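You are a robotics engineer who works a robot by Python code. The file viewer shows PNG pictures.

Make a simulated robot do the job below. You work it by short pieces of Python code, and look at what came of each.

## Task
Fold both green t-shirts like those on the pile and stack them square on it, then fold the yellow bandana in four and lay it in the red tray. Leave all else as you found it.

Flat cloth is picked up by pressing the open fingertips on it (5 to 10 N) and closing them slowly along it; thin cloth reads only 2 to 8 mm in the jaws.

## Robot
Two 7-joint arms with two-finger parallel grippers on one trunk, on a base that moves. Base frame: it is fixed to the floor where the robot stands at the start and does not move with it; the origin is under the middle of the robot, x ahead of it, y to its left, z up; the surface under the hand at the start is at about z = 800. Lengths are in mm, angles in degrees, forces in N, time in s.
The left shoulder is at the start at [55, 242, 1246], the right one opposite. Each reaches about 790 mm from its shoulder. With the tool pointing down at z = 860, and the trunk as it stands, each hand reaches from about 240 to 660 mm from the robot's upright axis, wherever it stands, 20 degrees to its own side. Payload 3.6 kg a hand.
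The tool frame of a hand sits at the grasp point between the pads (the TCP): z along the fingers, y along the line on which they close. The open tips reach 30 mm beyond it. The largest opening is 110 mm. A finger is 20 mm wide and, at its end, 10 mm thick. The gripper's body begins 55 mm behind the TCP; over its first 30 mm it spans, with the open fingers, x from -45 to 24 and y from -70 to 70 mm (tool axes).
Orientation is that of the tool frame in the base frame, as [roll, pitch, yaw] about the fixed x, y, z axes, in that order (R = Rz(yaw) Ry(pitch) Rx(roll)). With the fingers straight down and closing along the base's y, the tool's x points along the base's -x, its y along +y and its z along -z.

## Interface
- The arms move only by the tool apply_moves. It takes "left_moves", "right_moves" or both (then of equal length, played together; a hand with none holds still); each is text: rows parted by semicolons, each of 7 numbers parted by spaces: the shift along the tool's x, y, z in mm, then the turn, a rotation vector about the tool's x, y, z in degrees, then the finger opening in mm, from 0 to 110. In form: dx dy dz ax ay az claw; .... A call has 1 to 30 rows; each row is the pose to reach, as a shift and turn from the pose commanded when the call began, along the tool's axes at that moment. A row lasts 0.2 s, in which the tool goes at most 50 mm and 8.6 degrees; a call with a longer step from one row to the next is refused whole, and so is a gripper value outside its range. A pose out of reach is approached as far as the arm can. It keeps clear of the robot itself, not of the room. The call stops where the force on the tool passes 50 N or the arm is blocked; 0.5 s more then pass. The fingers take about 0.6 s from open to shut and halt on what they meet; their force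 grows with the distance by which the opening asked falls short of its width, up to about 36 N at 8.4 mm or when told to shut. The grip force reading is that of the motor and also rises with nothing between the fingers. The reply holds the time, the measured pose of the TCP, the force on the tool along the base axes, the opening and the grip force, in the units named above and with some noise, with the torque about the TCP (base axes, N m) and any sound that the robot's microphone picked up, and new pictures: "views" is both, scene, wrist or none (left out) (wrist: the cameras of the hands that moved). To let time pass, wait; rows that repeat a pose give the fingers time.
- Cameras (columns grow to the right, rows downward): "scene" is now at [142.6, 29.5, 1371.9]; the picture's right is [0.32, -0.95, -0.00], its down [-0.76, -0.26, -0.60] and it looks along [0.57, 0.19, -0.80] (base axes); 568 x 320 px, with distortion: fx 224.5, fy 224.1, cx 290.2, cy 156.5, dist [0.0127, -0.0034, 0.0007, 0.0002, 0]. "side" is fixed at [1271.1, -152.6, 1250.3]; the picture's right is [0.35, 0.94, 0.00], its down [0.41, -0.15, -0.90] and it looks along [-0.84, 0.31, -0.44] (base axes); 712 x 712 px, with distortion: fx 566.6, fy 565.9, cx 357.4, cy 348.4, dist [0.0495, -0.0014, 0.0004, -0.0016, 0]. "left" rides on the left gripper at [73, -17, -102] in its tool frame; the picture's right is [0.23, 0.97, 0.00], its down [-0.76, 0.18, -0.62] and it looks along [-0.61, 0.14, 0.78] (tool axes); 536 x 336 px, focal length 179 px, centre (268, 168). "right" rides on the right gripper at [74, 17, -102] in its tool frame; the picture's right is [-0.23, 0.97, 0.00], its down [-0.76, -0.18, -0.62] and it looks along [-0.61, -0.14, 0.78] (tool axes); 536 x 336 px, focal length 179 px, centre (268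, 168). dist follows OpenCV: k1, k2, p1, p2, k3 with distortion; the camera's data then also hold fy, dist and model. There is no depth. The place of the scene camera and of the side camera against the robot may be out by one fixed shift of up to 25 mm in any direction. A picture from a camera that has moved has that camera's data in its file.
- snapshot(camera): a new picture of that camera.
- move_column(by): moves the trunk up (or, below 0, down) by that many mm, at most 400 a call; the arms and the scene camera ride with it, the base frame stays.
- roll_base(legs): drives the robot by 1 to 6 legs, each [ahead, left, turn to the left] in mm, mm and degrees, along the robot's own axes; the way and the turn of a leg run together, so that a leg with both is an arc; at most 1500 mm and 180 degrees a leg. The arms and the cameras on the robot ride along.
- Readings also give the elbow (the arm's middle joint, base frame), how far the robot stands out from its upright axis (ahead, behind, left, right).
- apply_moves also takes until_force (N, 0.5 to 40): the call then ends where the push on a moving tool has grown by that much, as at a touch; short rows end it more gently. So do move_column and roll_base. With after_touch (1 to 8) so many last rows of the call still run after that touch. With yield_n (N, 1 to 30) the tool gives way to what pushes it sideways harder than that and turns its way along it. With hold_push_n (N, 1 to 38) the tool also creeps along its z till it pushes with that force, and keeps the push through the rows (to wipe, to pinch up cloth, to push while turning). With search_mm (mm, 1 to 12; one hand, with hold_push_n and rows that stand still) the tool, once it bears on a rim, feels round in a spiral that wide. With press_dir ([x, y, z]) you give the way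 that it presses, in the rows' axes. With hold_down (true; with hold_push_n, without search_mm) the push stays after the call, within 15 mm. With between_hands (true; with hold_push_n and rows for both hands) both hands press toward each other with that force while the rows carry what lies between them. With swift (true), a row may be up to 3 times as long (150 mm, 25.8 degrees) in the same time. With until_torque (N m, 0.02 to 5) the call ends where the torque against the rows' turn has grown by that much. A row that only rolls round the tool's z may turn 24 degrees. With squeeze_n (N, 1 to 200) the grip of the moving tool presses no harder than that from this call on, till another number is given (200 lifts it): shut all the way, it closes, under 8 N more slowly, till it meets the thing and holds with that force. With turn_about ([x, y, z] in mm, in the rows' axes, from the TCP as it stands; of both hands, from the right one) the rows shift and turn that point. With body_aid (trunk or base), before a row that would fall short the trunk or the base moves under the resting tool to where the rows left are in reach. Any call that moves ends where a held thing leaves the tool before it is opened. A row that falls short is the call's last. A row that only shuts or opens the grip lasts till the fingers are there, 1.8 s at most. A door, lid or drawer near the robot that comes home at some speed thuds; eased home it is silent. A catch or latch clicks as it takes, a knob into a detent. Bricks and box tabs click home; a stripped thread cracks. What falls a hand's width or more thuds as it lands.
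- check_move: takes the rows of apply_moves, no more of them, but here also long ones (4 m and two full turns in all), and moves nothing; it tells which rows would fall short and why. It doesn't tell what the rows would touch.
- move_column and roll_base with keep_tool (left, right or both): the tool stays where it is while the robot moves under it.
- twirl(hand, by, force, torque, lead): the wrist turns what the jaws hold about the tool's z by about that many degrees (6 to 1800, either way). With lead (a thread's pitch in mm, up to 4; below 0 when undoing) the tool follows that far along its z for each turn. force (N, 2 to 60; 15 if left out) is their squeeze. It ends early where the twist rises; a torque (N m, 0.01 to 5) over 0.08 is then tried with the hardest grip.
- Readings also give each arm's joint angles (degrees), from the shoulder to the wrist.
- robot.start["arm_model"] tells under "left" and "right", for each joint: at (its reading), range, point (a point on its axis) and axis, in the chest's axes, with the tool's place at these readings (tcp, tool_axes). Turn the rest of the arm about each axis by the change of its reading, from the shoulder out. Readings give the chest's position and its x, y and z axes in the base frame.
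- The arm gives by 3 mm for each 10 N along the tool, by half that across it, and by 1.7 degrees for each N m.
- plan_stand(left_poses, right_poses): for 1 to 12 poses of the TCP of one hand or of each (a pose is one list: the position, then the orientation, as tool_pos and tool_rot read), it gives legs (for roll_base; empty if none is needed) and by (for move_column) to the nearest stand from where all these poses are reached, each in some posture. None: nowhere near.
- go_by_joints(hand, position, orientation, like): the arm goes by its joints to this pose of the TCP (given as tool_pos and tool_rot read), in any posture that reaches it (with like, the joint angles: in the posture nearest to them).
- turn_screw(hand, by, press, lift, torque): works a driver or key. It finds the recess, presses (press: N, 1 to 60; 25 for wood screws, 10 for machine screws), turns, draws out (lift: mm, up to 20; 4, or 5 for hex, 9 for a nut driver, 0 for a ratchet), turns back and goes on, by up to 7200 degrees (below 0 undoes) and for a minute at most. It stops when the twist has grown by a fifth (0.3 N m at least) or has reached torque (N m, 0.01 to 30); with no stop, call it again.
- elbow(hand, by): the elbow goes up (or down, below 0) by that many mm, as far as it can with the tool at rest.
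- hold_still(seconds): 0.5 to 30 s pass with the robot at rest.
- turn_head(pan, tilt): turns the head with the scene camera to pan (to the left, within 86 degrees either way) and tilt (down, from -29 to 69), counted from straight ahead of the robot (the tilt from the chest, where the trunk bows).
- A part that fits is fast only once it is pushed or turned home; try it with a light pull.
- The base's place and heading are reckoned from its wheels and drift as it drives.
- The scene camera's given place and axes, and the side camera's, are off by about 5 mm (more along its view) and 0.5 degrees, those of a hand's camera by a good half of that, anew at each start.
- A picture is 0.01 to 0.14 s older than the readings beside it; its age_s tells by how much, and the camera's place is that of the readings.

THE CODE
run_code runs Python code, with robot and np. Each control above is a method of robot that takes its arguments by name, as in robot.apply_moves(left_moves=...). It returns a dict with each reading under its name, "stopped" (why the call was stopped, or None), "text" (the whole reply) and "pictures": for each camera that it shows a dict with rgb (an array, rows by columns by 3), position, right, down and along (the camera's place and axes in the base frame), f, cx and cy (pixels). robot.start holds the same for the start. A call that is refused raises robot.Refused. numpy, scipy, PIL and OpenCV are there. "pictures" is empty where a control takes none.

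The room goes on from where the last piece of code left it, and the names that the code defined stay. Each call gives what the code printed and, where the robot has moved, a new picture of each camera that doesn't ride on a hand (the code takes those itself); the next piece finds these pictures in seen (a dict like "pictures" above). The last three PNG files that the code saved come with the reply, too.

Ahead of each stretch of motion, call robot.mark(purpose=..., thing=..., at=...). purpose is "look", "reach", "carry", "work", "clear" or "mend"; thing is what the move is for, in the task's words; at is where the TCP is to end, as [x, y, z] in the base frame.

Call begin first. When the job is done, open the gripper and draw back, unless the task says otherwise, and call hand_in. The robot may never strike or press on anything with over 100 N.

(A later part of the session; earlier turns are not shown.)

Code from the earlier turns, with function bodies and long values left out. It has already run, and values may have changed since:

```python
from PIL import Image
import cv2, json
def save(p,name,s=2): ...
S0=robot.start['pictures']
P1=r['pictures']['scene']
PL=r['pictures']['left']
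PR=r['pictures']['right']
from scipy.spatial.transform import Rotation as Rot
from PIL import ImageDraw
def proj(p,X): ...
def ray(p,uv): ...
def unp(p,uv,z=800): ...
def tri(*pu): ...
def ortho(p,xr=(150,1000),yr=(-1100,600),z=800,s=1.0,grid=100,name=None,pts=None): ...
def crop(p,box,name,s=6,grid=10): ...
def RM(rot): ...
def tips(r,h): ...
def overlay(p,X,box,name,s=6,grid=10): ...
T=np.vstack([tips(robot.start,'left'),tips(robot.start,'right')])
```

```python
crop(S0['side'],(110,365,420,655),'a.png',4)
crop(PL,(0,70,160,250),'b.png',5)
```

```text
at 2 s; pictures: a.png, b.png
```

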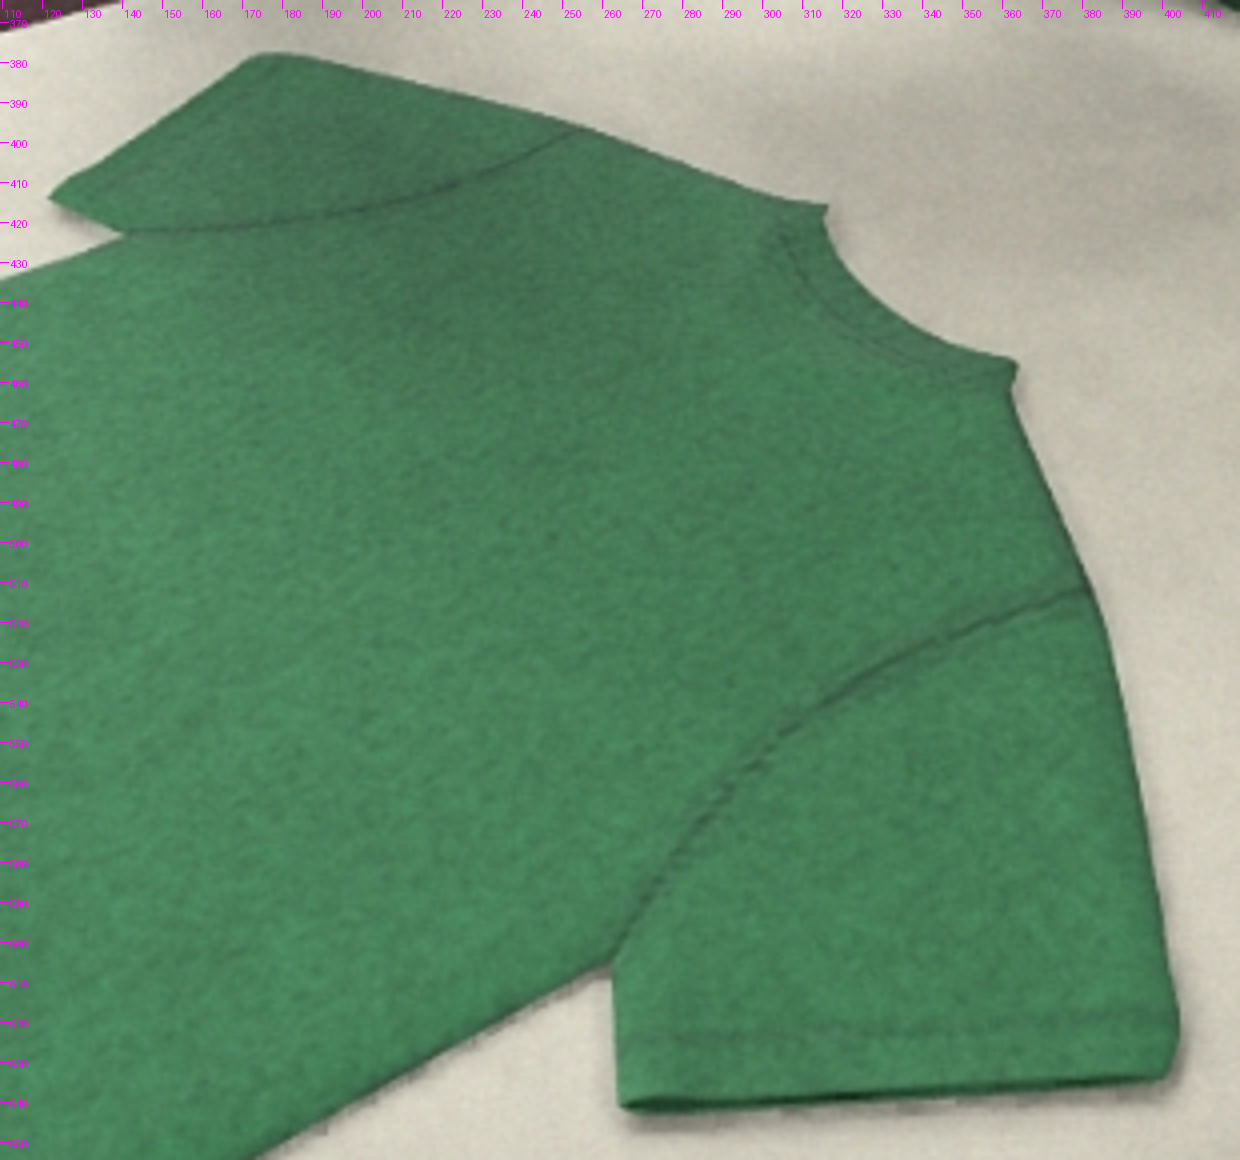

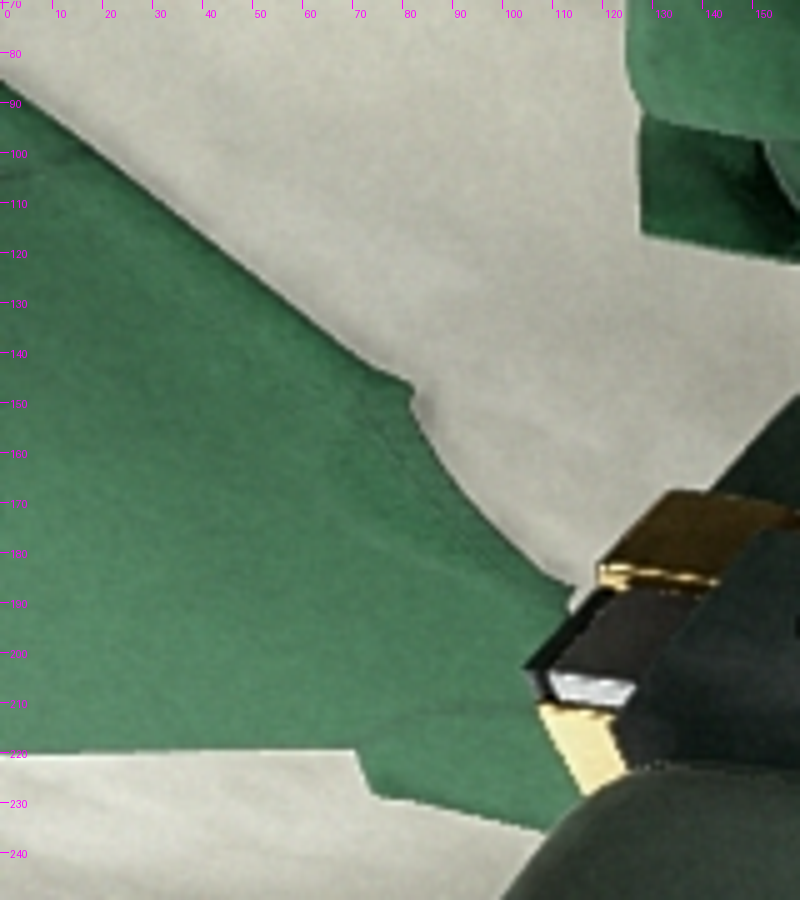

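```python
from scipy.optimize import least_squares
def cp(box,s,a,b): return (box[0]+a/s-.5, box[1]+b/s-.5)
obs=[]
def add(cam,box,s,d):
    for k,(a,b) in d.items(): obs.append((cam,k,cp(box,s,a,b)))
add('s0',(325,90),6,dict(B=(76,209),A=(79,363),S=(188,526),C=(407,793),D=(601,675),E=(545,602),F=(1207,646),G=(881,116)))
add('s1',(140,85),7,dict(B=(75,646),A=(213,797),S=(452,854),C=(815,911),D=(878,667),E=(797,648),F=(1191,314),G=(739,66),H=(326,294),I=(315,245)))
add('r',(115,85),6,dict(B=(1207,584),A=(1116,406),S=(905,267),C=(518,66),D=(435,331),F=(71,630)))
add('side',(110,365),4,dict(B=(1019,362),A=(828,205),S=(583,127),C=(258,54),D=(48,198),E=(125,235),H=(612,965),I=(619,1105)))
add('l',(0,70),5,dict(A=(415,383),B=(576,586),S=(95,149),H=(356,749),I=(373,794)))
cams=dict(s0=S0['scene'],s1=P1,r=PR,l=PL,side=S0['side'])
def tipc(r,h,s,x=0):
    R=RM(r[h+'_tool_rot']);p=np.array(r[h+'_tool_pos']);w=r[h+'_width']/2
    return p+R@np.array([x,s*(w+4),30])
st=robot.start
fix=[('s0',tipc(st,'right',1,8),cp((300,70),8,225,607)),('s0',tipc(st,'right',-1,8),cp((300,70),8,778,750)),
('s1',tipc(st,'right',1,8),cp((70,120),8,495,762)),('s1',tipc(st,'right',-1,8),cp((70,120),8,1095,480)),
('side',tipc(st,'right',-1,-8),cp((180,130),4.4,130,427)),('side',tipc(st,'right',1,-8),cp((180,130),4.4,485,399)),
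('side',tipc(st,'left',-1,-8),cp((180,130),4.4,1143,509)),('side',tipc(st,'left',1,-8),cp((180,130),4.4,1408,479))]
names=sorted({o[1] for o in obs})
def adj(p,sh,rv):
    q=dict(p);Rc=np.stack([p['right'],p['down'],p['along']],1)
    Rn=Rc@Rot.from_rotvec(np.radians(rv)).as_matrix()
    q['position']=p['position']+sh;q['right'],q['down'],q['along']=Rn[:,0],Rn[:,1],Rn[:,2]
    return q
def mk(x):
    return dict(s0=adj(cams['s0'],x[0:3],x[3:6]),s1=adj(cams['s1'],x[0:3],x[3:6]),side=adj(cams['side'],x[6:9],x[9:12]),
      r=adj(cams['r'],x[12:15],x[15:18]),l=adj(cams['l'],x[18:21],x[21:24]))
def res(x):
    C=mk(x);z=x[24];P={n:np.array([x[25+2*i],x[26+2*i],z]) for i,n in enumerate(names)}
    o=[]
    for c,k,uv in obs: o+=list((proj(C[c],P[k])[0]-uv)/(1.0 if c=='side' else .6))
    for c,X,uv in fix: o+=list((proj(C[c],X)[0]-uv)/1.8)
    o+=list(x[0:3]/15)+list(x[3:6]/.4)+list(x[6:9]/15)+list(x[9:12]/.4)+list(x[12:15]/3)+list(x[15:18]/.4)+list(x[18:21]/3)+list(x[21:24]/.4)
    return np.array(o)
x0=np.zeros(25+2*len(names));x0[24]=805
for i,n in enumerate(names):
    o=[o for o in obs if o[1]==n][0];x0[25+2*i:27+2*i]=unp(cams[o[0]],o[2],805)[0,:2]
sol=least_squares(res,x0);x=sol.x
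np.set_printoptions(suppress=True,precision=2,linewidth=150)
print(x[:24].reshape(4,6),x[24]);print(np.abs(sol.fun).max(),np.sqrt(np.mean(sol.fun**2)))
PT={n:x[25+2*i:27+2*i] for i,n in enumerate(names)};print(PT)
CAL=x.copy()
```

```text
[[-10.2    2.84 -16.27  -0.01   0.09  -0.49]
 [ -6.57  -1.19 -10.68   0.08   0.25   0.05]
 [  2.6    0.6    0.37  -0.28  -0.05   0.1 ]
 [ -1.83  -2.01   4.29   0.56  -0.48  -0.04]] 802.2357299404201
2.263686942585063 0.6075732353203452
{'A': array([599.97,  32.53]), 'B': array([711.78,  61.55]), 'C': array([ 416.59, -145.79]), 'D': array([ 501.79, -223.78]), 'E': array([ 532.93, -199.68]), 'F': array([ 609.72, -480.94]), 'G': array([ 957.59, -388.85]), 'H': array([ 889.32, -104.95]), 'I': array([ 926.17, -110.6 ]), 'S': array([519.66, -37.12])}
at 2 s; pictures: none, as the robot has not moved
```

```python
TH=14.6
def Rz(a): return Rot.from_euler('z',a,degrees=True).as_matrix()
RT=Rz(TH)
def toT(p): 
    p=np.array(p,float)
    if p.shape[-1]==2: return p@RT[:2,:2]
    return p@RT
def toB(p):
    p=np.array(p,float)
    if p.shape[-1]==2: return p@RT[:2,:2].T
    return p@RT.T
HEAD=[0.0]
def fixcam(p,name):
    # calibrated camera, expressed in the table frame
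    if name=='scene': q=adj(p,Rz(HEAD[0])@CAL[0:3],CAL[3:6])
    elif name=='side': q=adj(p,CAL[6:9],CAL[9:12])
    elif name=='right': q=adj(p,np.zeros(3),CAL[15:18])
    else: q=adj(p,np.zeros(3),CAL[21:24])
    for k in('position','right','down','along'): q[k]=toT(q[k])
    return q
for n in names: print(n,toT(PT[n]))
c0=fixcam(S0['scene'],'scene');c1=fixcam(P1,'scene');cs=fixcam(S0['side'],'side')
ortho(c1,xr=(200,1150),yr=(-1300,450),s=.85,name='a.png')
ortho(c0,xr=(200,1150),yr=(-1000,650),s=.85,name='b.png')
ortho(cs,xr=(200,1150),yr=(-650,650),s=1,name='c.png')
b=(230,30)
pile=dict(bl=(768,517),br=(1105,677),tl=(778,455),tbr=(1140,600),tr=(1303,450),tfar=(968,320),n1=(785,417),n2=(887,348))
for k,v in pile.items(): print(k,[unp(c1,cp(b,8,*v),z)[0] for z in (800,850,860,870)])
tray=dict(b0=(97,352),b1=(432,517),b2=(787,293),t0=(88,290),t1=(432,455),t2=(792,233),t3=(465,113))
for k,v in tray.items(): print(k,[unp(c1,cp(b,8,*v),z)[0] for z in (800,840,850)])
```

```text
A [ 588.8  -119.75]
B [ 704.31 -119.86]
C [ 366.39 -246.09]
D [ 429.18 -343.04]
E [ 465.39 -327.57]
F [ 468.8  -619.11]
G [ 828.65 -617.67]
H [ 834.15 -325.73]
I [ 868.38 -340.49]
S [ 493.52 -166.91]
bl [array([ 562.9, -859.1,  800. ]), array([ 522.6, -790.3,  850. ]), array([ 514.6, -776.6,  860. ]), array([ 506.5, -762.8,  870. ])]
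br [array([ 350.2, -851.8,  800. ]), array([ 328.8, -783.7,  850. ]), array([ 324.5, -770. ,  860. ]), array([ 320.2, -756.4,  870. ])]
tl [array([ 595.9, -916.8,  800. ]), array([ 552.7, -842.9,  850. ]), array([ 544. , -828.1,  860. ]), array([ 535.4, -813.3,  870. ])]
tbr [array([ 368.1, -924.6,  800. ]), array([ 345.1, -850. ,  850. ]), array([ 340.5, -835.1,  860. ]), array([ 335.9, -820.1,  870. ])]
tr [array([  366.4, -1125.5,   800. ]), array([  343.6, -1033.1,   850. ]), array([  339. , -1014.6,   860. ]), array([ 334.4, -996.1,  870. ])]
tfar [array([  596.7, -1133.3,   800. ]), array([  553.5, -1040.2,   850. ]), array([  544.8, -1021.5,   860. ]), array([  536.1, -1002.9,   870. ])]
n1 [array([ 617.2, -955. ,  800. ]), array([ 572.1, -877.7,  850. ]), array([ 563.1, -862.2,  860. ]), array([ 554. , -846.8,  870. ])]
n2 [array([  616.4, -1067.3,   800. ]), array([ 571.3, -980.1,  850. ]), array([ 562.3, -962.6,  860. ]), array([ 553.3, -945.2,  870. ])]
b0 [array([ 986.1, -733.1,  800. ]), array([ 923.9, -687. ,  840. ]), array([ 908.3, -675.4,  850. ])]
b1 [array([ 704.6, -734.3,  800. ]), array([ 662.4, -688.1,  840. ]), array([ 651.8, -676.6,  850. ])]
b2 [array([  705.6, -1086.2,   800. ]), array([  663.3, -1015.1,   840. ]), array([ 652.7, -997.3,  850. ])]
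t0 [array([1052.8, -783.4,  800. ]), array([ 985.8, -733.7,  840. ]), array([ 969.1, -721.3,  850. ])]
t1 [array([ 748. , -782.6,  800. ]), array([ 702.7, -733. ,  840. ]), array([ 691.3, -720.6,  850. ])]
t2 [array([  752.8, -1161.1,   800. ]), array([  707.1, -1084.6,   840. ]), array([  695.7, -1065.5,   850. ])]
t3 [array([ 1055.5, -1163. ,   800. ]), array([  988.4, -1086.4,   840. ]), array([  971.6, -1067.2,   850. ])]
at 2 s; pictures: a.png, b.png, c.png
```

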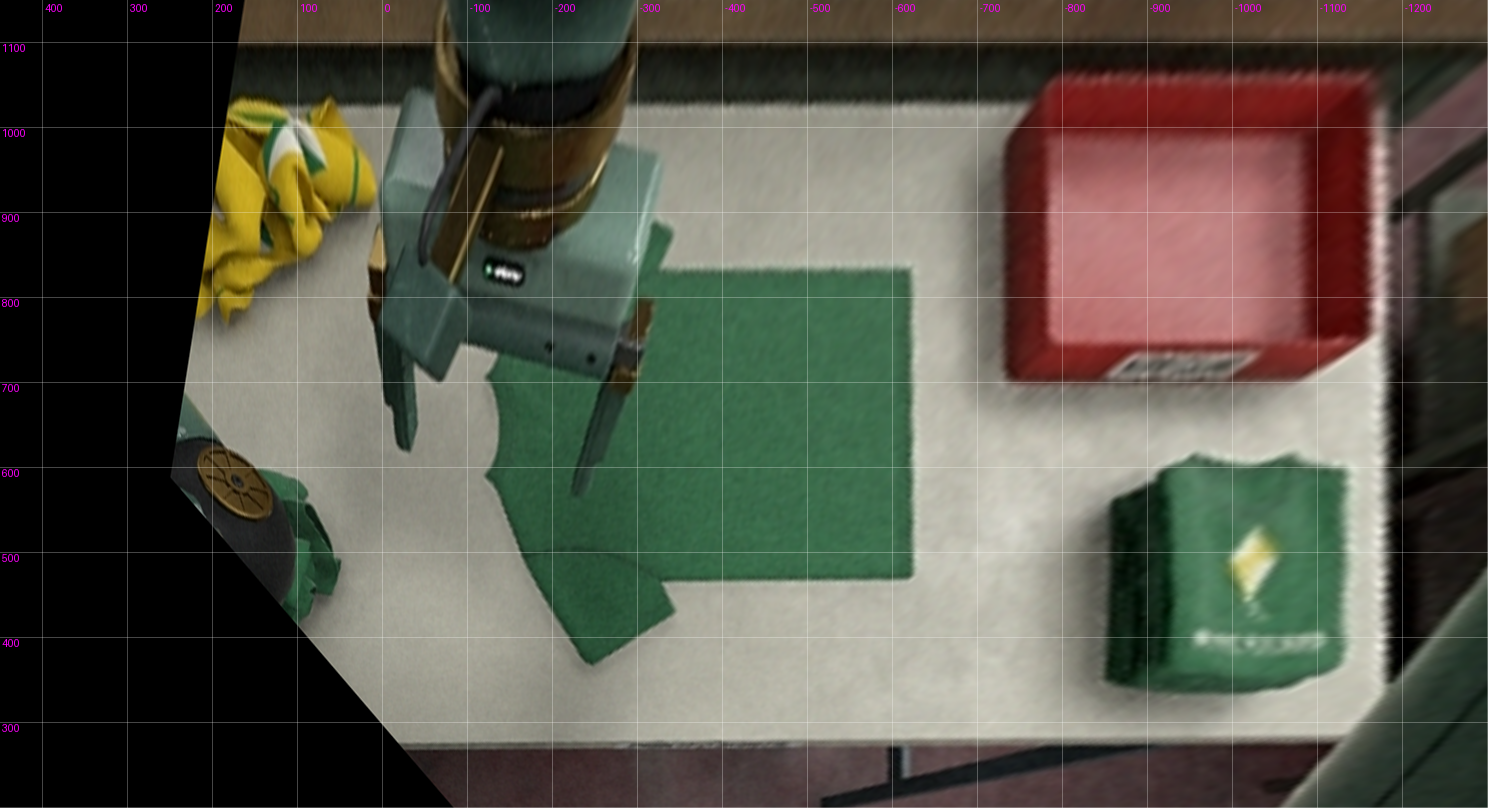

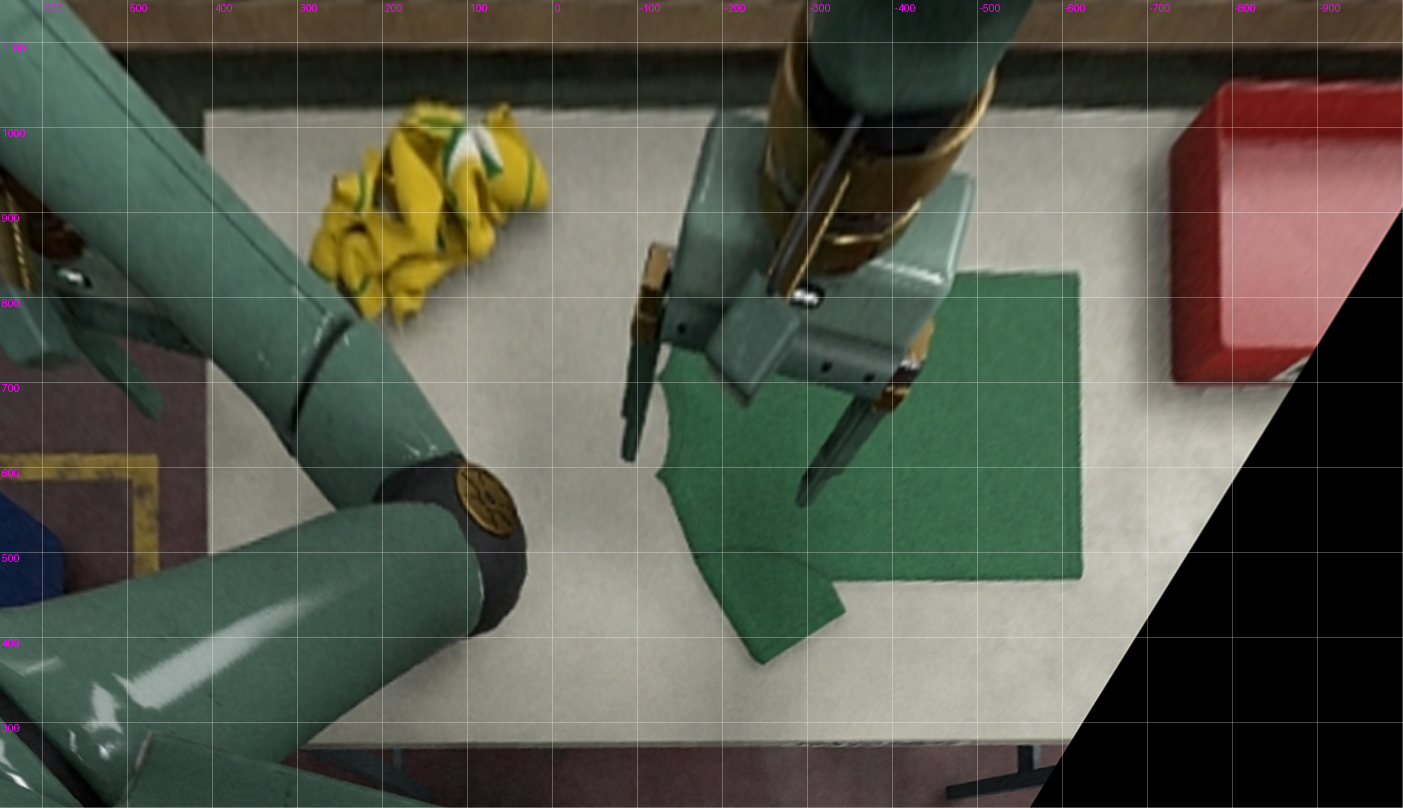

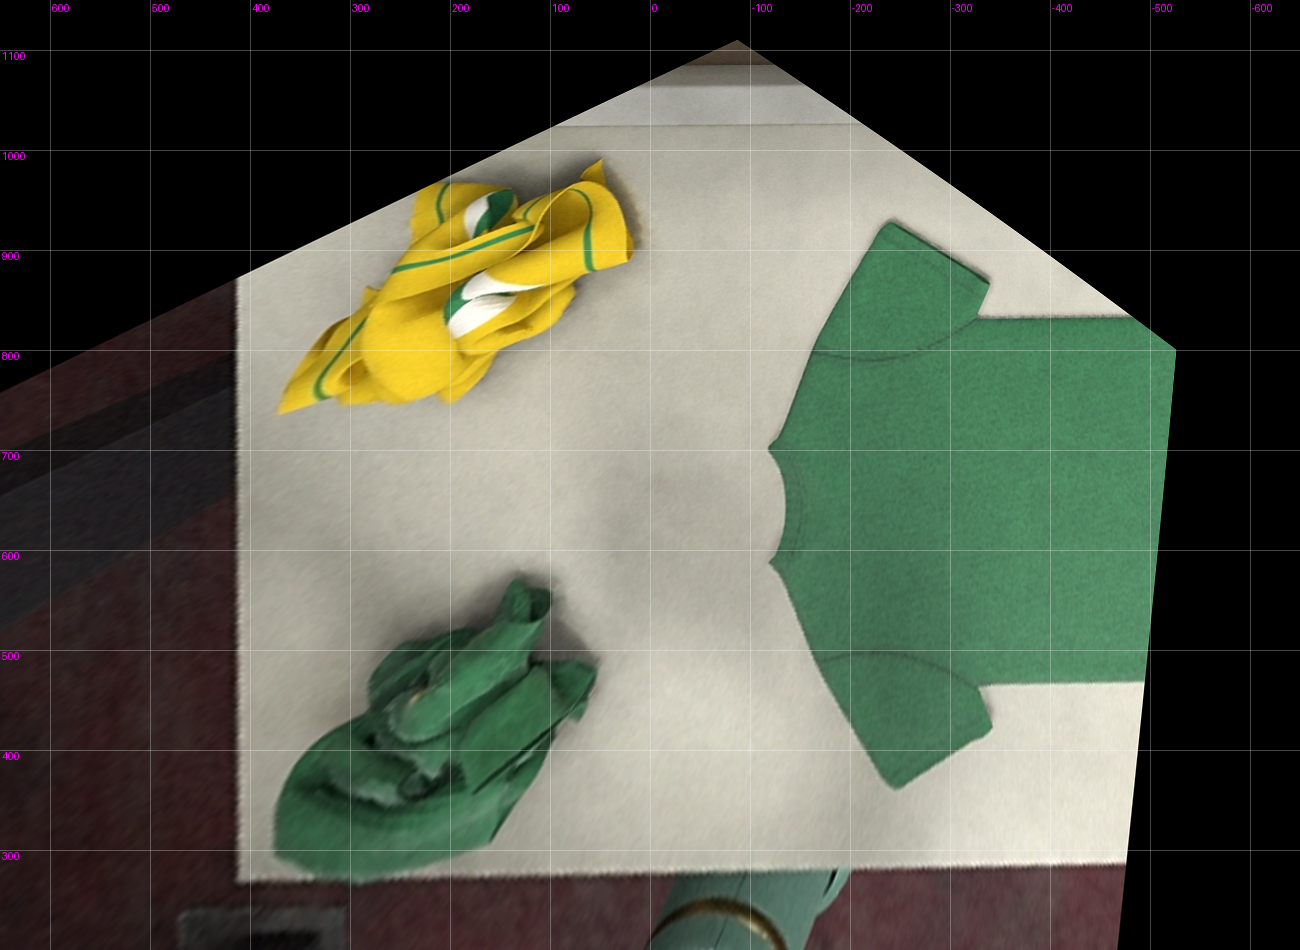

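```python
AM=robot.start['arm_model']
def fk(h,q,full=False):
    m=AM[h];R=np.eye(3);t=np.zeros(3);pts=[];axs=[]
    for i in range(7):
        a=np.array(m['axis'][i]);a=a/np.linalg.norm(a);p=np.array(m['point'][i])
        pts.append(R@p+t);axs.append(R@a)
        Ri=Rot.from_rotvec(a*np.radians(q[i]-m['at'][i])).as_matrix()
        t=R@(p-Ri@p)+t;R=R@Ri
    P=R@np.array(m['tcp'])+t;Q=R@np.array(m['tool_axes']).T
    return (P,Q,np.array(pts),np.array(axs)) if full else (P,Q)
for h in('left','right'):
    P,Q,pts,axs=fk(h,np.zeros(7),True);print(h,P,Q,pts,axs,sep='\n')
def ori(cam,lean=0,ldir=0):
    # tool down, camera side (tool x) toward heading cam (table frame, deg); fingers then pointed toward heading ldir by lean deg
    x=np.array([np.cos(np.radians(cam)),np.sin(np.radians(cam)),0]);z=np.array([0,0,-1.]);R=np.stack([x,np.cross(z,x),z],1)
    d=np.array([np.cos(np.radians(ldir)),np.sin(np.radians(ldir)),0]);ax=np.cross(z,d)
    return Rot.from_rotvec(ax*np.radians(lean)).as_matrix()@R
def bpose(p,R): return list(toB(p))+list(Rot.from_matrix(RT@R).as_euler('xyz',degrees=True))
for u in (700,800,850,900,950):
  for cl,cr in((90,-90),(-90,90),(180,180)):
    r=robot.plan_stand(left_poses=[bpose([u,-220,830],ori(cl)),bpose([450,-220,830],ori(cl))],right_poses=[bpose([min(u,830),-600,830],ori(cr)),bpose([470,-600,830],ori(cr))])
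    print(u,cl,{k:v for k,v in r.items() if k in('legs','by')} if r else r)
print(r)
```

```text
left
[  19.66  241.78 -789.6 ]
[[-1. -0.  0.]
 [-0.  1.  0.]
 [-0.  0. -1.]]
[[  19.3   173.6     0.2 ]
 [  19.29  241.6     0.2 ]
 [  19.39  241.67  -93.38]
 [  48.68  241.69 -311.78]
 [  19.58  241.7  -403.86]
 [  19.61  241.73 -599.69]
 [  19.59  241.8  -654.61]]
[[ 0.   -1.   -0.  ]
 [ 1.    0.    0.  ]
 [-0.   -0.    1.  ]
 [-0.   -1.   -0.  ]
 [-0.   -0.    1.  ]
 [-0.   -0.87  0.5 ]
 [-0.   -0.    1.  ]]
right
[  19.69 -241.72 -789.84]
[[-1. -0.  0.]
 [-0.  1.  0.]
 [-0.  0. -1.]]
[[  19.3  -173.7     0.2 ]
 [  19.31 -241.8     0.19]
 [  19.31 -241.8   -93.41]
 [  48.64 -241.81 -311.77]
 [  19.51 -241.78 -403.87]
 [  19.67 -241.75 -599.77]
 [  19.66 -241.75 -654.82]]
[[ 0.   -1.   -0.  ]
 [-1.    0.   -0.  ]
 [ 0.    0.   -1.  ]
 [ 0.   -1.   -0.  ]
 [ 0.    0.   -1.  ]
 [ 0.   -0.87 -0.5 ]
 [ 0.    0.   -1.  ]]
700 90 {'legs': [[225.0, -225.0, 0.0], [0.0, 0.0, 15.0]], 'by': -100.0}
700 -90 {'legs': [[225.0, -150.0, 0.0]], 'by': -100.0}
700 180 {'legs': [[225.0, -300.0, 0.0], [0.0, 0.0, 15.0]], 'by': -100.0}
800 90 {'legs': None, 'by': None}
800 -90 {'legs': None, 'by': None}
800 180 {'legs': None, 'by': None}
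850 90 {'legs': None, 'by': None}
850 -90 {'legs': None, 'by': None}
850 180 {'legs': None, 'by': None}
900 90 {'legs': None, 'by': None}
900 -90 {'legs': None, 'by': None}
900 180 {'legs': None, 'by': None}
950 90 {'legs': None, 'by': None}
950 -90 {'legs': None, 'by': None}
950 180 {'legs': None, 'by': None}
{'stopped': None, 'text': 'legs: None\nby: None', 'legs': None, 'by': None, 'pictures': {}}
at 2 s; pictures: scene, side
```

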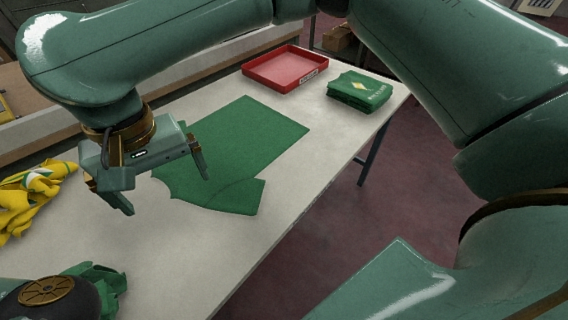

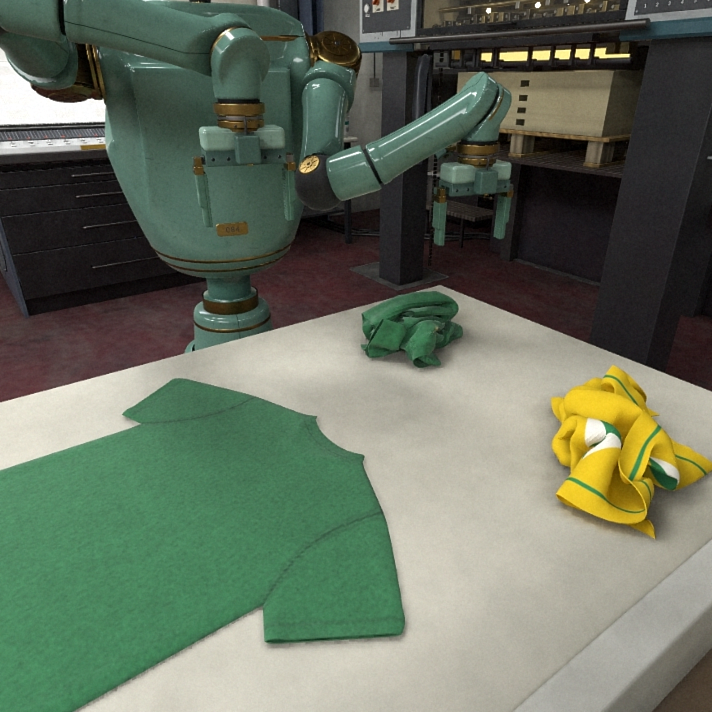

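```python
for u in (800,850,900,950):
  for lean in (0,20,35):
    r=robot.plan_stand(left_poses=[bpose([u,-220,830],ori(180,lean,0))],right_poses=[bpose([min(u,830),-600,830],ori(180,lean,0))])
    print(u,lean,r['legs'],r['by'])
for dx in (200,260,300,340,400,460):
    r=robot.check_move(left_moves=f"{-dx} -130 170 0 0 0 110");print(dx,r['text'])
```

```text
800 0 [[300.0, -375.0, 0.0], [0.0, 0.0, 15.0]] -100.0
800 20 [[300.0, -375.0, 0.0], [0.0, 0.0, 15.0]] -100.0
800 35 [[300.0, -375.0, 0.0], [0.0, 0.0, 15.0]] -100.0
850 0 None None
850 20 [[300.0, -375.0, 0.0], [0.0, 0.0, 15.0]] -100.0
850 35 [[300.0, -375.0, 0.0], [0.0, 0.0, 15.0]] -100.0
900 0 None None
900 20 [[300.0, -375.0, 0.0]] -100.0
900 35 [[300.0, -375.0, 0.0]] -100.0
950 0 None None
950 20 [[300.0, -375.0, 0.0]] -100.0
950 35 [[300.0, -375.0, 0.0]] -100.0
200 every row is in reach
260 left hand would fall short: row 1 (row 1: the arm is stretched; short by 51.0 mm and 0.0 degrees; the last pose is in reach with the trunk moved by -200.0 mm; with body_aid the robot looks for a place from which the rows are in reach)
300 left hand would fall short: row 1 (row 1: the arm is stretched; short by 91.0 mm and 0.0 degrees; the last pose is in reach with the trunk moved by -250.0 mm; with body_aid the robot looks for a place from which the rows are in reach)
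340 left hand would fall short: row 1 (row 1: the arm is stretched; short by 131.0 mm and 0.0 degrees; the last pose is in reach with the trunk moved by -250.0 mm; with body_aid the robot looks for a place from which the rows are in reach)
400 left hand would fall short: row 1 (row 1: the arm is stretched; short by 190.0 mm and 0.0 degrees; no clear posture reaches the last pose from here; it does with the base 100.0 mm ahead and 0.0 to the left and the trunk moved by -300.0; with body_aid the robot looks for a place from which the rows are in reach)
460 left hand would fall short: row 1 (row 1: the arm is stretched; short by 249.0 mm and 0.0 degrees; no clear posture reaches the last pose from here; it does with the base 200.0 mm ahead and 0.0 to the left and the trunk moved by -300.0; with body_aid the robot looks for a place from which the rows are in reach)
at 2 s; pictures: scene, side
```

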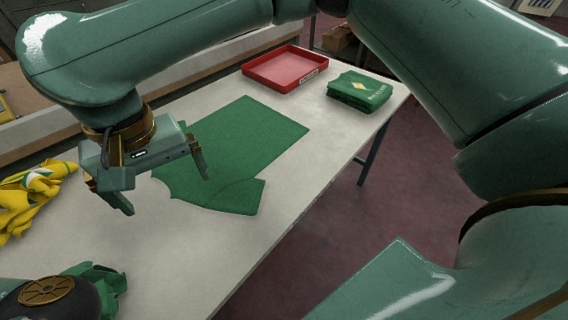

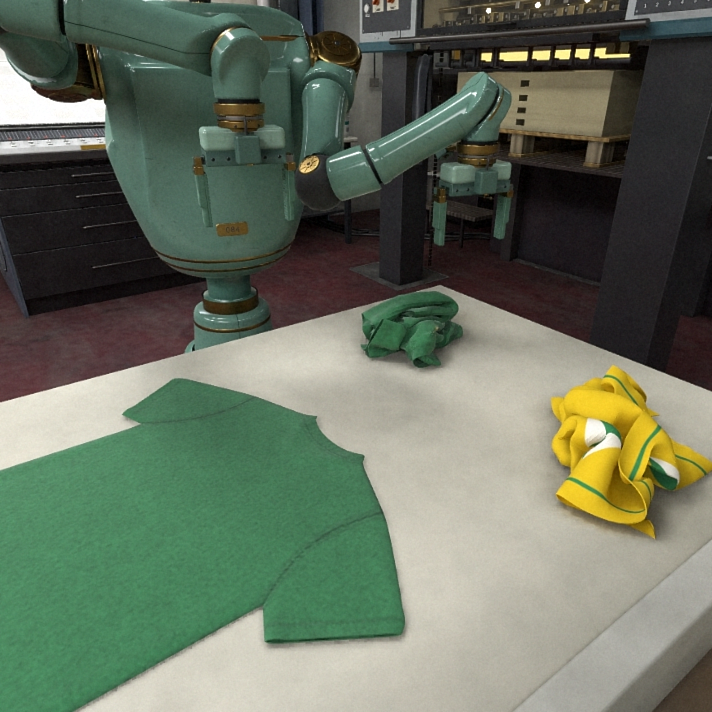

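```python
for u,v in ((800,0),(850,0),(800,-600),(850,-600),(800,-900),(850,-900),(900,-900),(1100,-300),(800,200),(850,200),(900,200)):
    r=robot.plan_stand(left_poses=[bpose([u,v,830],ori(180,0,0))])
    L=r['legs'];print(u,v,L,r['by'],toT(L[0][:2]) if L else None)
crop(S0['side'],(90,170,350,380),'a.png',5)
cb=adj(S0['side'],CAL[6:9],CAL[9:12])
for uv in((230,280),(155,255),(300,250),(203,300),(256,300),(193,325),(270,320),(232,229)):
    v=ray(cb,uv)[0]
    print(uv,[(cb['position']+v*(X-cb['position'][0])/v[0]).round() for X in(0,100,150)])
```

```text
800 0 [[75.0, 0.0, 0.0], [0.0, 0.0, -30.0]] -200.0 [ 72.58 -18.91]
850 0 [[225.0, -150.0, 0.0], [0.0, 0.0, -15.0]] -100.0 [ 179.92 -201.87]
800 -600 [[300.0, -450.0, 0.0], [0.0, 0.0, -30.0]] -100.0 [ 176.88 -511.09]
850 -600 [[300.0, -525.0, 0.0], [0.0, 0.0, -30.0]] -100.0 [ 157.98 -583.67]
800 -900 [[375.0, -750.0, 0.0], [0.0, 0.0, -30.0]] -100.0 [ 173.84 -820.31]
850 -900 [[375.0, -750.0, 0.0], [0.0, 0.0, -30.0]] -100.0 [ 173.84 -820.31]
900 -900 [[375.0, -750.0, 0.0], [0.0, 0.0, -60.0]] -100.0 [ 173.84 -820.31]
1100 -300 None None None
800 200 [[150.0, 0.0, 0.0], [0.0, 0.0, -15.0]] -100.0 [145.16 -37.81]
850 200 [[150.0, 75.0, 0.0], [0.0, 0.0, -30.0]] -100.0 [164.06  34.77]
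900 200 [[150.0, 75.0, 0.0], [0.0, 0.0, -30.0]] -100.0 [164.06  34.77]
(230, 280) [array([  0.,   9., 815.]), array([100.,  -4., 848.]), array([150., -10., 865.])]
(155, 255) [array([   0., -142.,  888.]), array([ 100., -143.,  916.]), array([ 150., -143.,  930.])]
(300, 250) [array([  0., 177., 869.]), array([100., 151., 898.]), array([150., 138., 913.])]
(203, 300) [array([  0., -56., 774.]), array([100., -63., 811.]), array([150., -67., 829.])]
(256, 300) [array([  0.,  64., 759.]), array([100.,  47., 797.]), array([150.,  38., 816.])]
(193, 325) [array([  0., -85., 716.]), array([100., -90., 758.]), array([150., -93., 778.])]
(270, 320) [array([  0.,  94., 703.]), array([100.,  74., 745.]), array([150.,  65., 767.])]
(232, 229) [array([  0.,  25., 931.]), array([100.,  11., 955.]), array([150.,   4., 967.])]
at 2 s; pictures: scene, side, a.png
```

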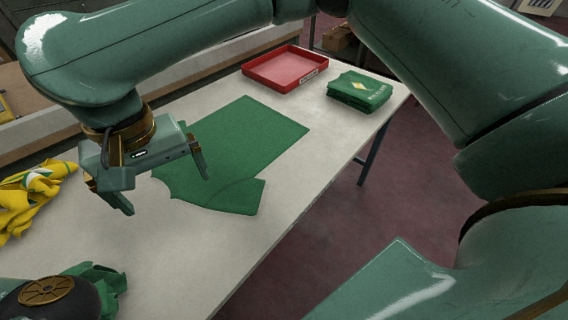

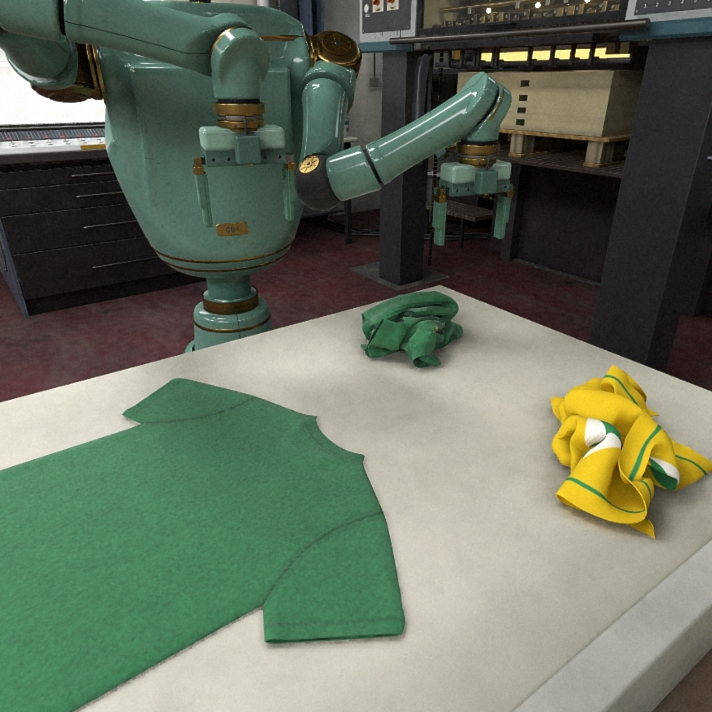

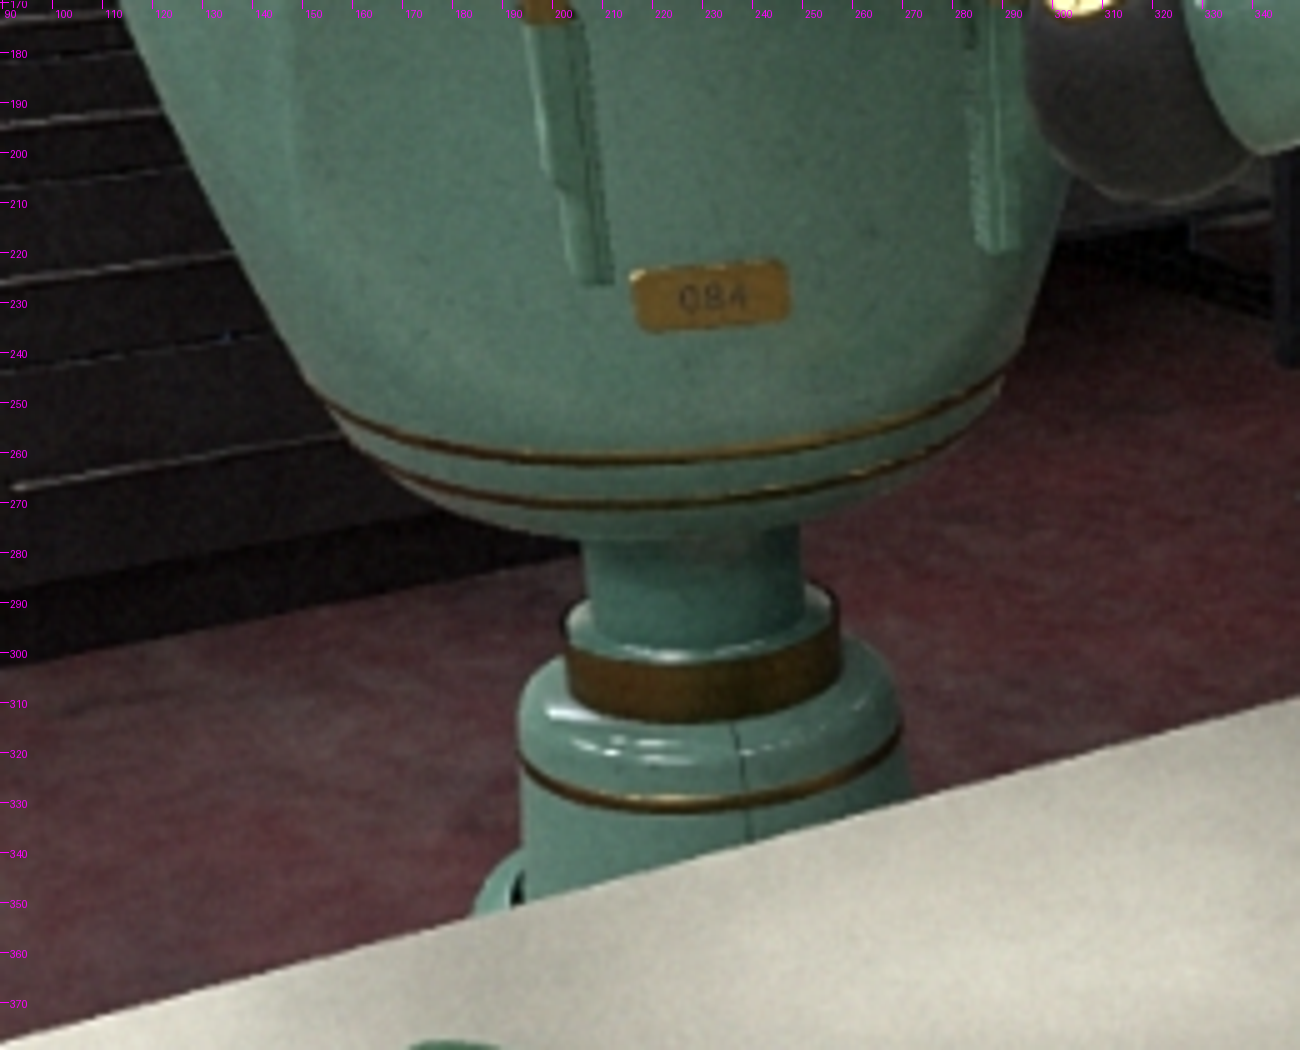

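```python
ST=dict(robot.start)
def upd(r):
    for k,v in r.items():
        if k not in('pictures','text'): ST[k]=v
    HEAD[0]=ST['robot x, y, heading'][2]
    return r
def pose(h):
    return toT(ST[h+'_tool_pos']),RT.T@RM(ST[h+'_tool_rot'])
def base():
    b=ST['robot x, y, heading'];return np.r_[toT(b[:2]),b[2]-TH]
def brief(r=None):
    if r is not None and r.get('stopped'): print('STOPPED:',r['stopped'])
    if r is not None:
        for l in r['text'].split('\n'):
            if not l.split(':')[0] in ST or 'sound' in l: print('  >',l)
    for h in('left','right'):
        p,R=pose(h);print(h,p.round(1),'z',R[:,2].round(2),'x',R[:,0].round(2),'w',ST[h+'_width'],'g',ST[h+'_grip_force'],'F',toT(ST[h+'_force']).round(1),'q',np.round(ST[h+'_joint angles']).astype(int),'el',toT(ST[h+'_elbow']).round())
    print('t',ST['time_s'],'base',base().round(1),'chest',toT(ST['chest position']).round(),'bow',round(np.degrees(np.arcsin(-ST['chest axes'][0][2])),1))
def leg_to(u,v,hd,frm=None):
    b=base() if frm is None else np.array(frm,float)
    d=Rz(-b[2])[:2,:2]@(np.array([u,v])-b[:2]);t=np.radians(hd-b[2])
    if abs(t)>1e-4:
        V=np.array([[np.sin(t)/t,-(1-np.cos(t))/t],[(1-np.cos(t))/t,np.sin(t)/t]]);d=np.linalg.solve(V,d)
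    return [round(float(d[0]),1),round(float(d[1]),1),round(float(np.degrees(t)),2)]
def snap(n):
    r=upd(robot.snapshot(camera=n));return fixcam(r['pictures'][n],n)
upd(robot.snapshot(camera='side'))
robot.mark(purpose='reach',thing='flat green t-shirt',at=list(toB([590,-20,903])))
r=upd(robot.roll_base(legs=[leg_to(90,-420,0)]));brief(r)
side_a=snap('side')
r=upd(robot.move_column(by=-100));brief(r);print(r['text'])
r=upd(robot.turn_head(pan=0,tilt=45))
```

```text
left [ 488.3  -28.9 1002.5] z [ 0.01 -0.   -1.  ] x [-1.   -0.02 -0.01] w 109.9 g 0.0 F [ 0.2  0.3 -0.4] q [  56  -23   53  114   14 -164    3] el [ 381. -269. 1070.]
right [ 501.  -414.1 1071.8] z [-0.    0.01 -1.  ] x [-1.   -0.02  0.  ] w 109.9 g 0.0 F [ 0.2  0.  -0.1] q [ 111   13 -105  102  130  -91  112] el [ 452. -693. 1323.]
t 4.5 base [  95.  -415.4    1.1] chest [ 127. -414. 1248.] bow 5.7
left [494.5 -27.5 877.7] z [-0.06 -0.   -1.  ] x [-1.   -0.02  0.06] w 109.9 g 0.1 F [-0.3 -0.1  0. ] q [  56  -24   54  115   14 -164    2] el [ 397. -270.  952.]
right [ 500.6 -413.2  972.6] z [-0.  0. -1.] x [-1.   -0.02  0.  ] w 109.9 g 0.0 F [-0.1 -0.2 -0.5] q [ 124   12 -111  108  131  -81  112] el [ 471. -686. 1259.]
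t 6.3 base [  94.9 -415.3    1.1] chest [ 156. -413. 1149.] bow 10.5
time_s: 6.3
left_tool_pos: [485.5, 98.0, 877.7]
left_tool_rot: [180.0, -3.4, -164.2]
left_force: [-0.3, -0.2, 0.0]
left_moment: [0.03, -0.03, -0.01]
left_width: 109.9
left_grip_force: 0.1
left_joint angles: [56.3, -23.6, 53.7, 115.0, 13.9, -163.5, 2.3]
left_elbow: [452.0, -161.2, 952.0]
right_tool_pos: [588.6, -273.7, 972.6]
right_tool_rot: [179.8, -0.1, -164.4]
right_force: [-0.1, -0.2, -0.5]
right_moment: [0.05, 0.01, -0.01]
right_width: 109.9
right_grip_force: 0.0
right_joint angles: [123.7, 11.8, -111.0, 107.9, 131.4, -81.3, 111.8]
right_elbow: [629.0, -544.8, 1259.0]
trunk travel left (down, up): [-262.0, 502.0]
robot x, y, heading: [196.5, -378.0, 15.7]
stands out: [470.0, 280.0, 450.0, 340.0]
chest position: [255.4, -359.9, 1149.3]
chest axes: [[0.9463, 0.2664, -0.183], [-0.271, 0.9626, -0.0001], [0.1761, 0.0497, 0.9831]]
head pan, tilt: [-34.9, 48.1]
at 8 s; pictures: scene, side
```

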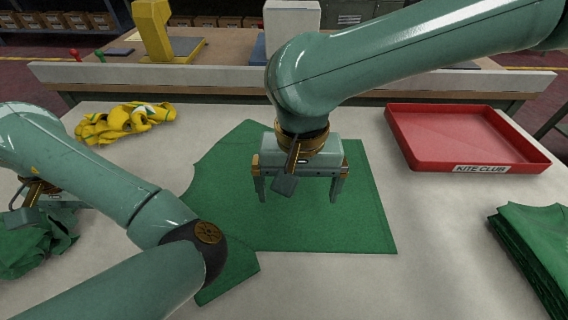

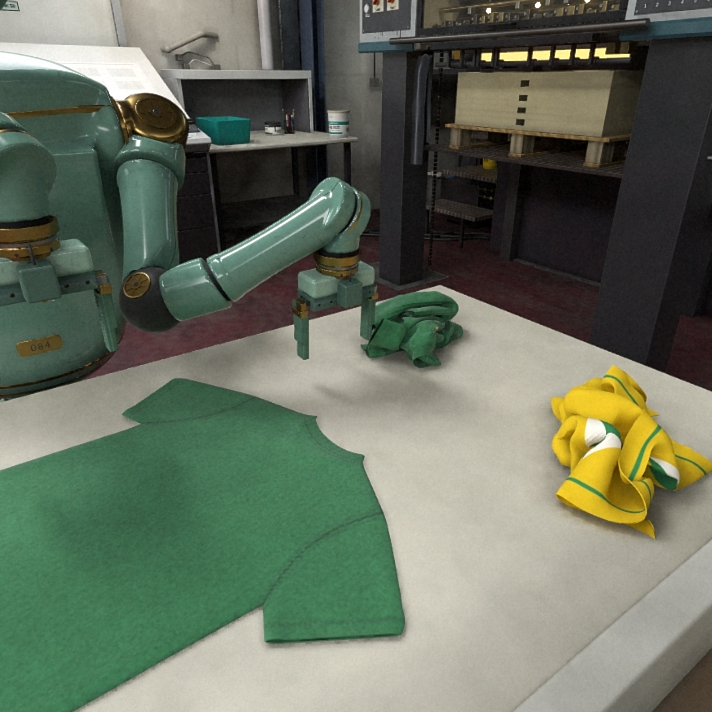

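```python
c=fixcam(seen['scene'],'scene');cs2=fixcam(seen['side'],'side')
ortho(c,xr=(200,1100),yr=(-1250,450),s=.85,name='a.png',pts=[toT(PT[n]) for n in names])
crop(side_a,(0,150,200,430),'b.png',4)
crop(cs2,(0,250,200,430),'c.png',5)
```

```text
at 8 s; pictures: a.png, b.png, c.png
```

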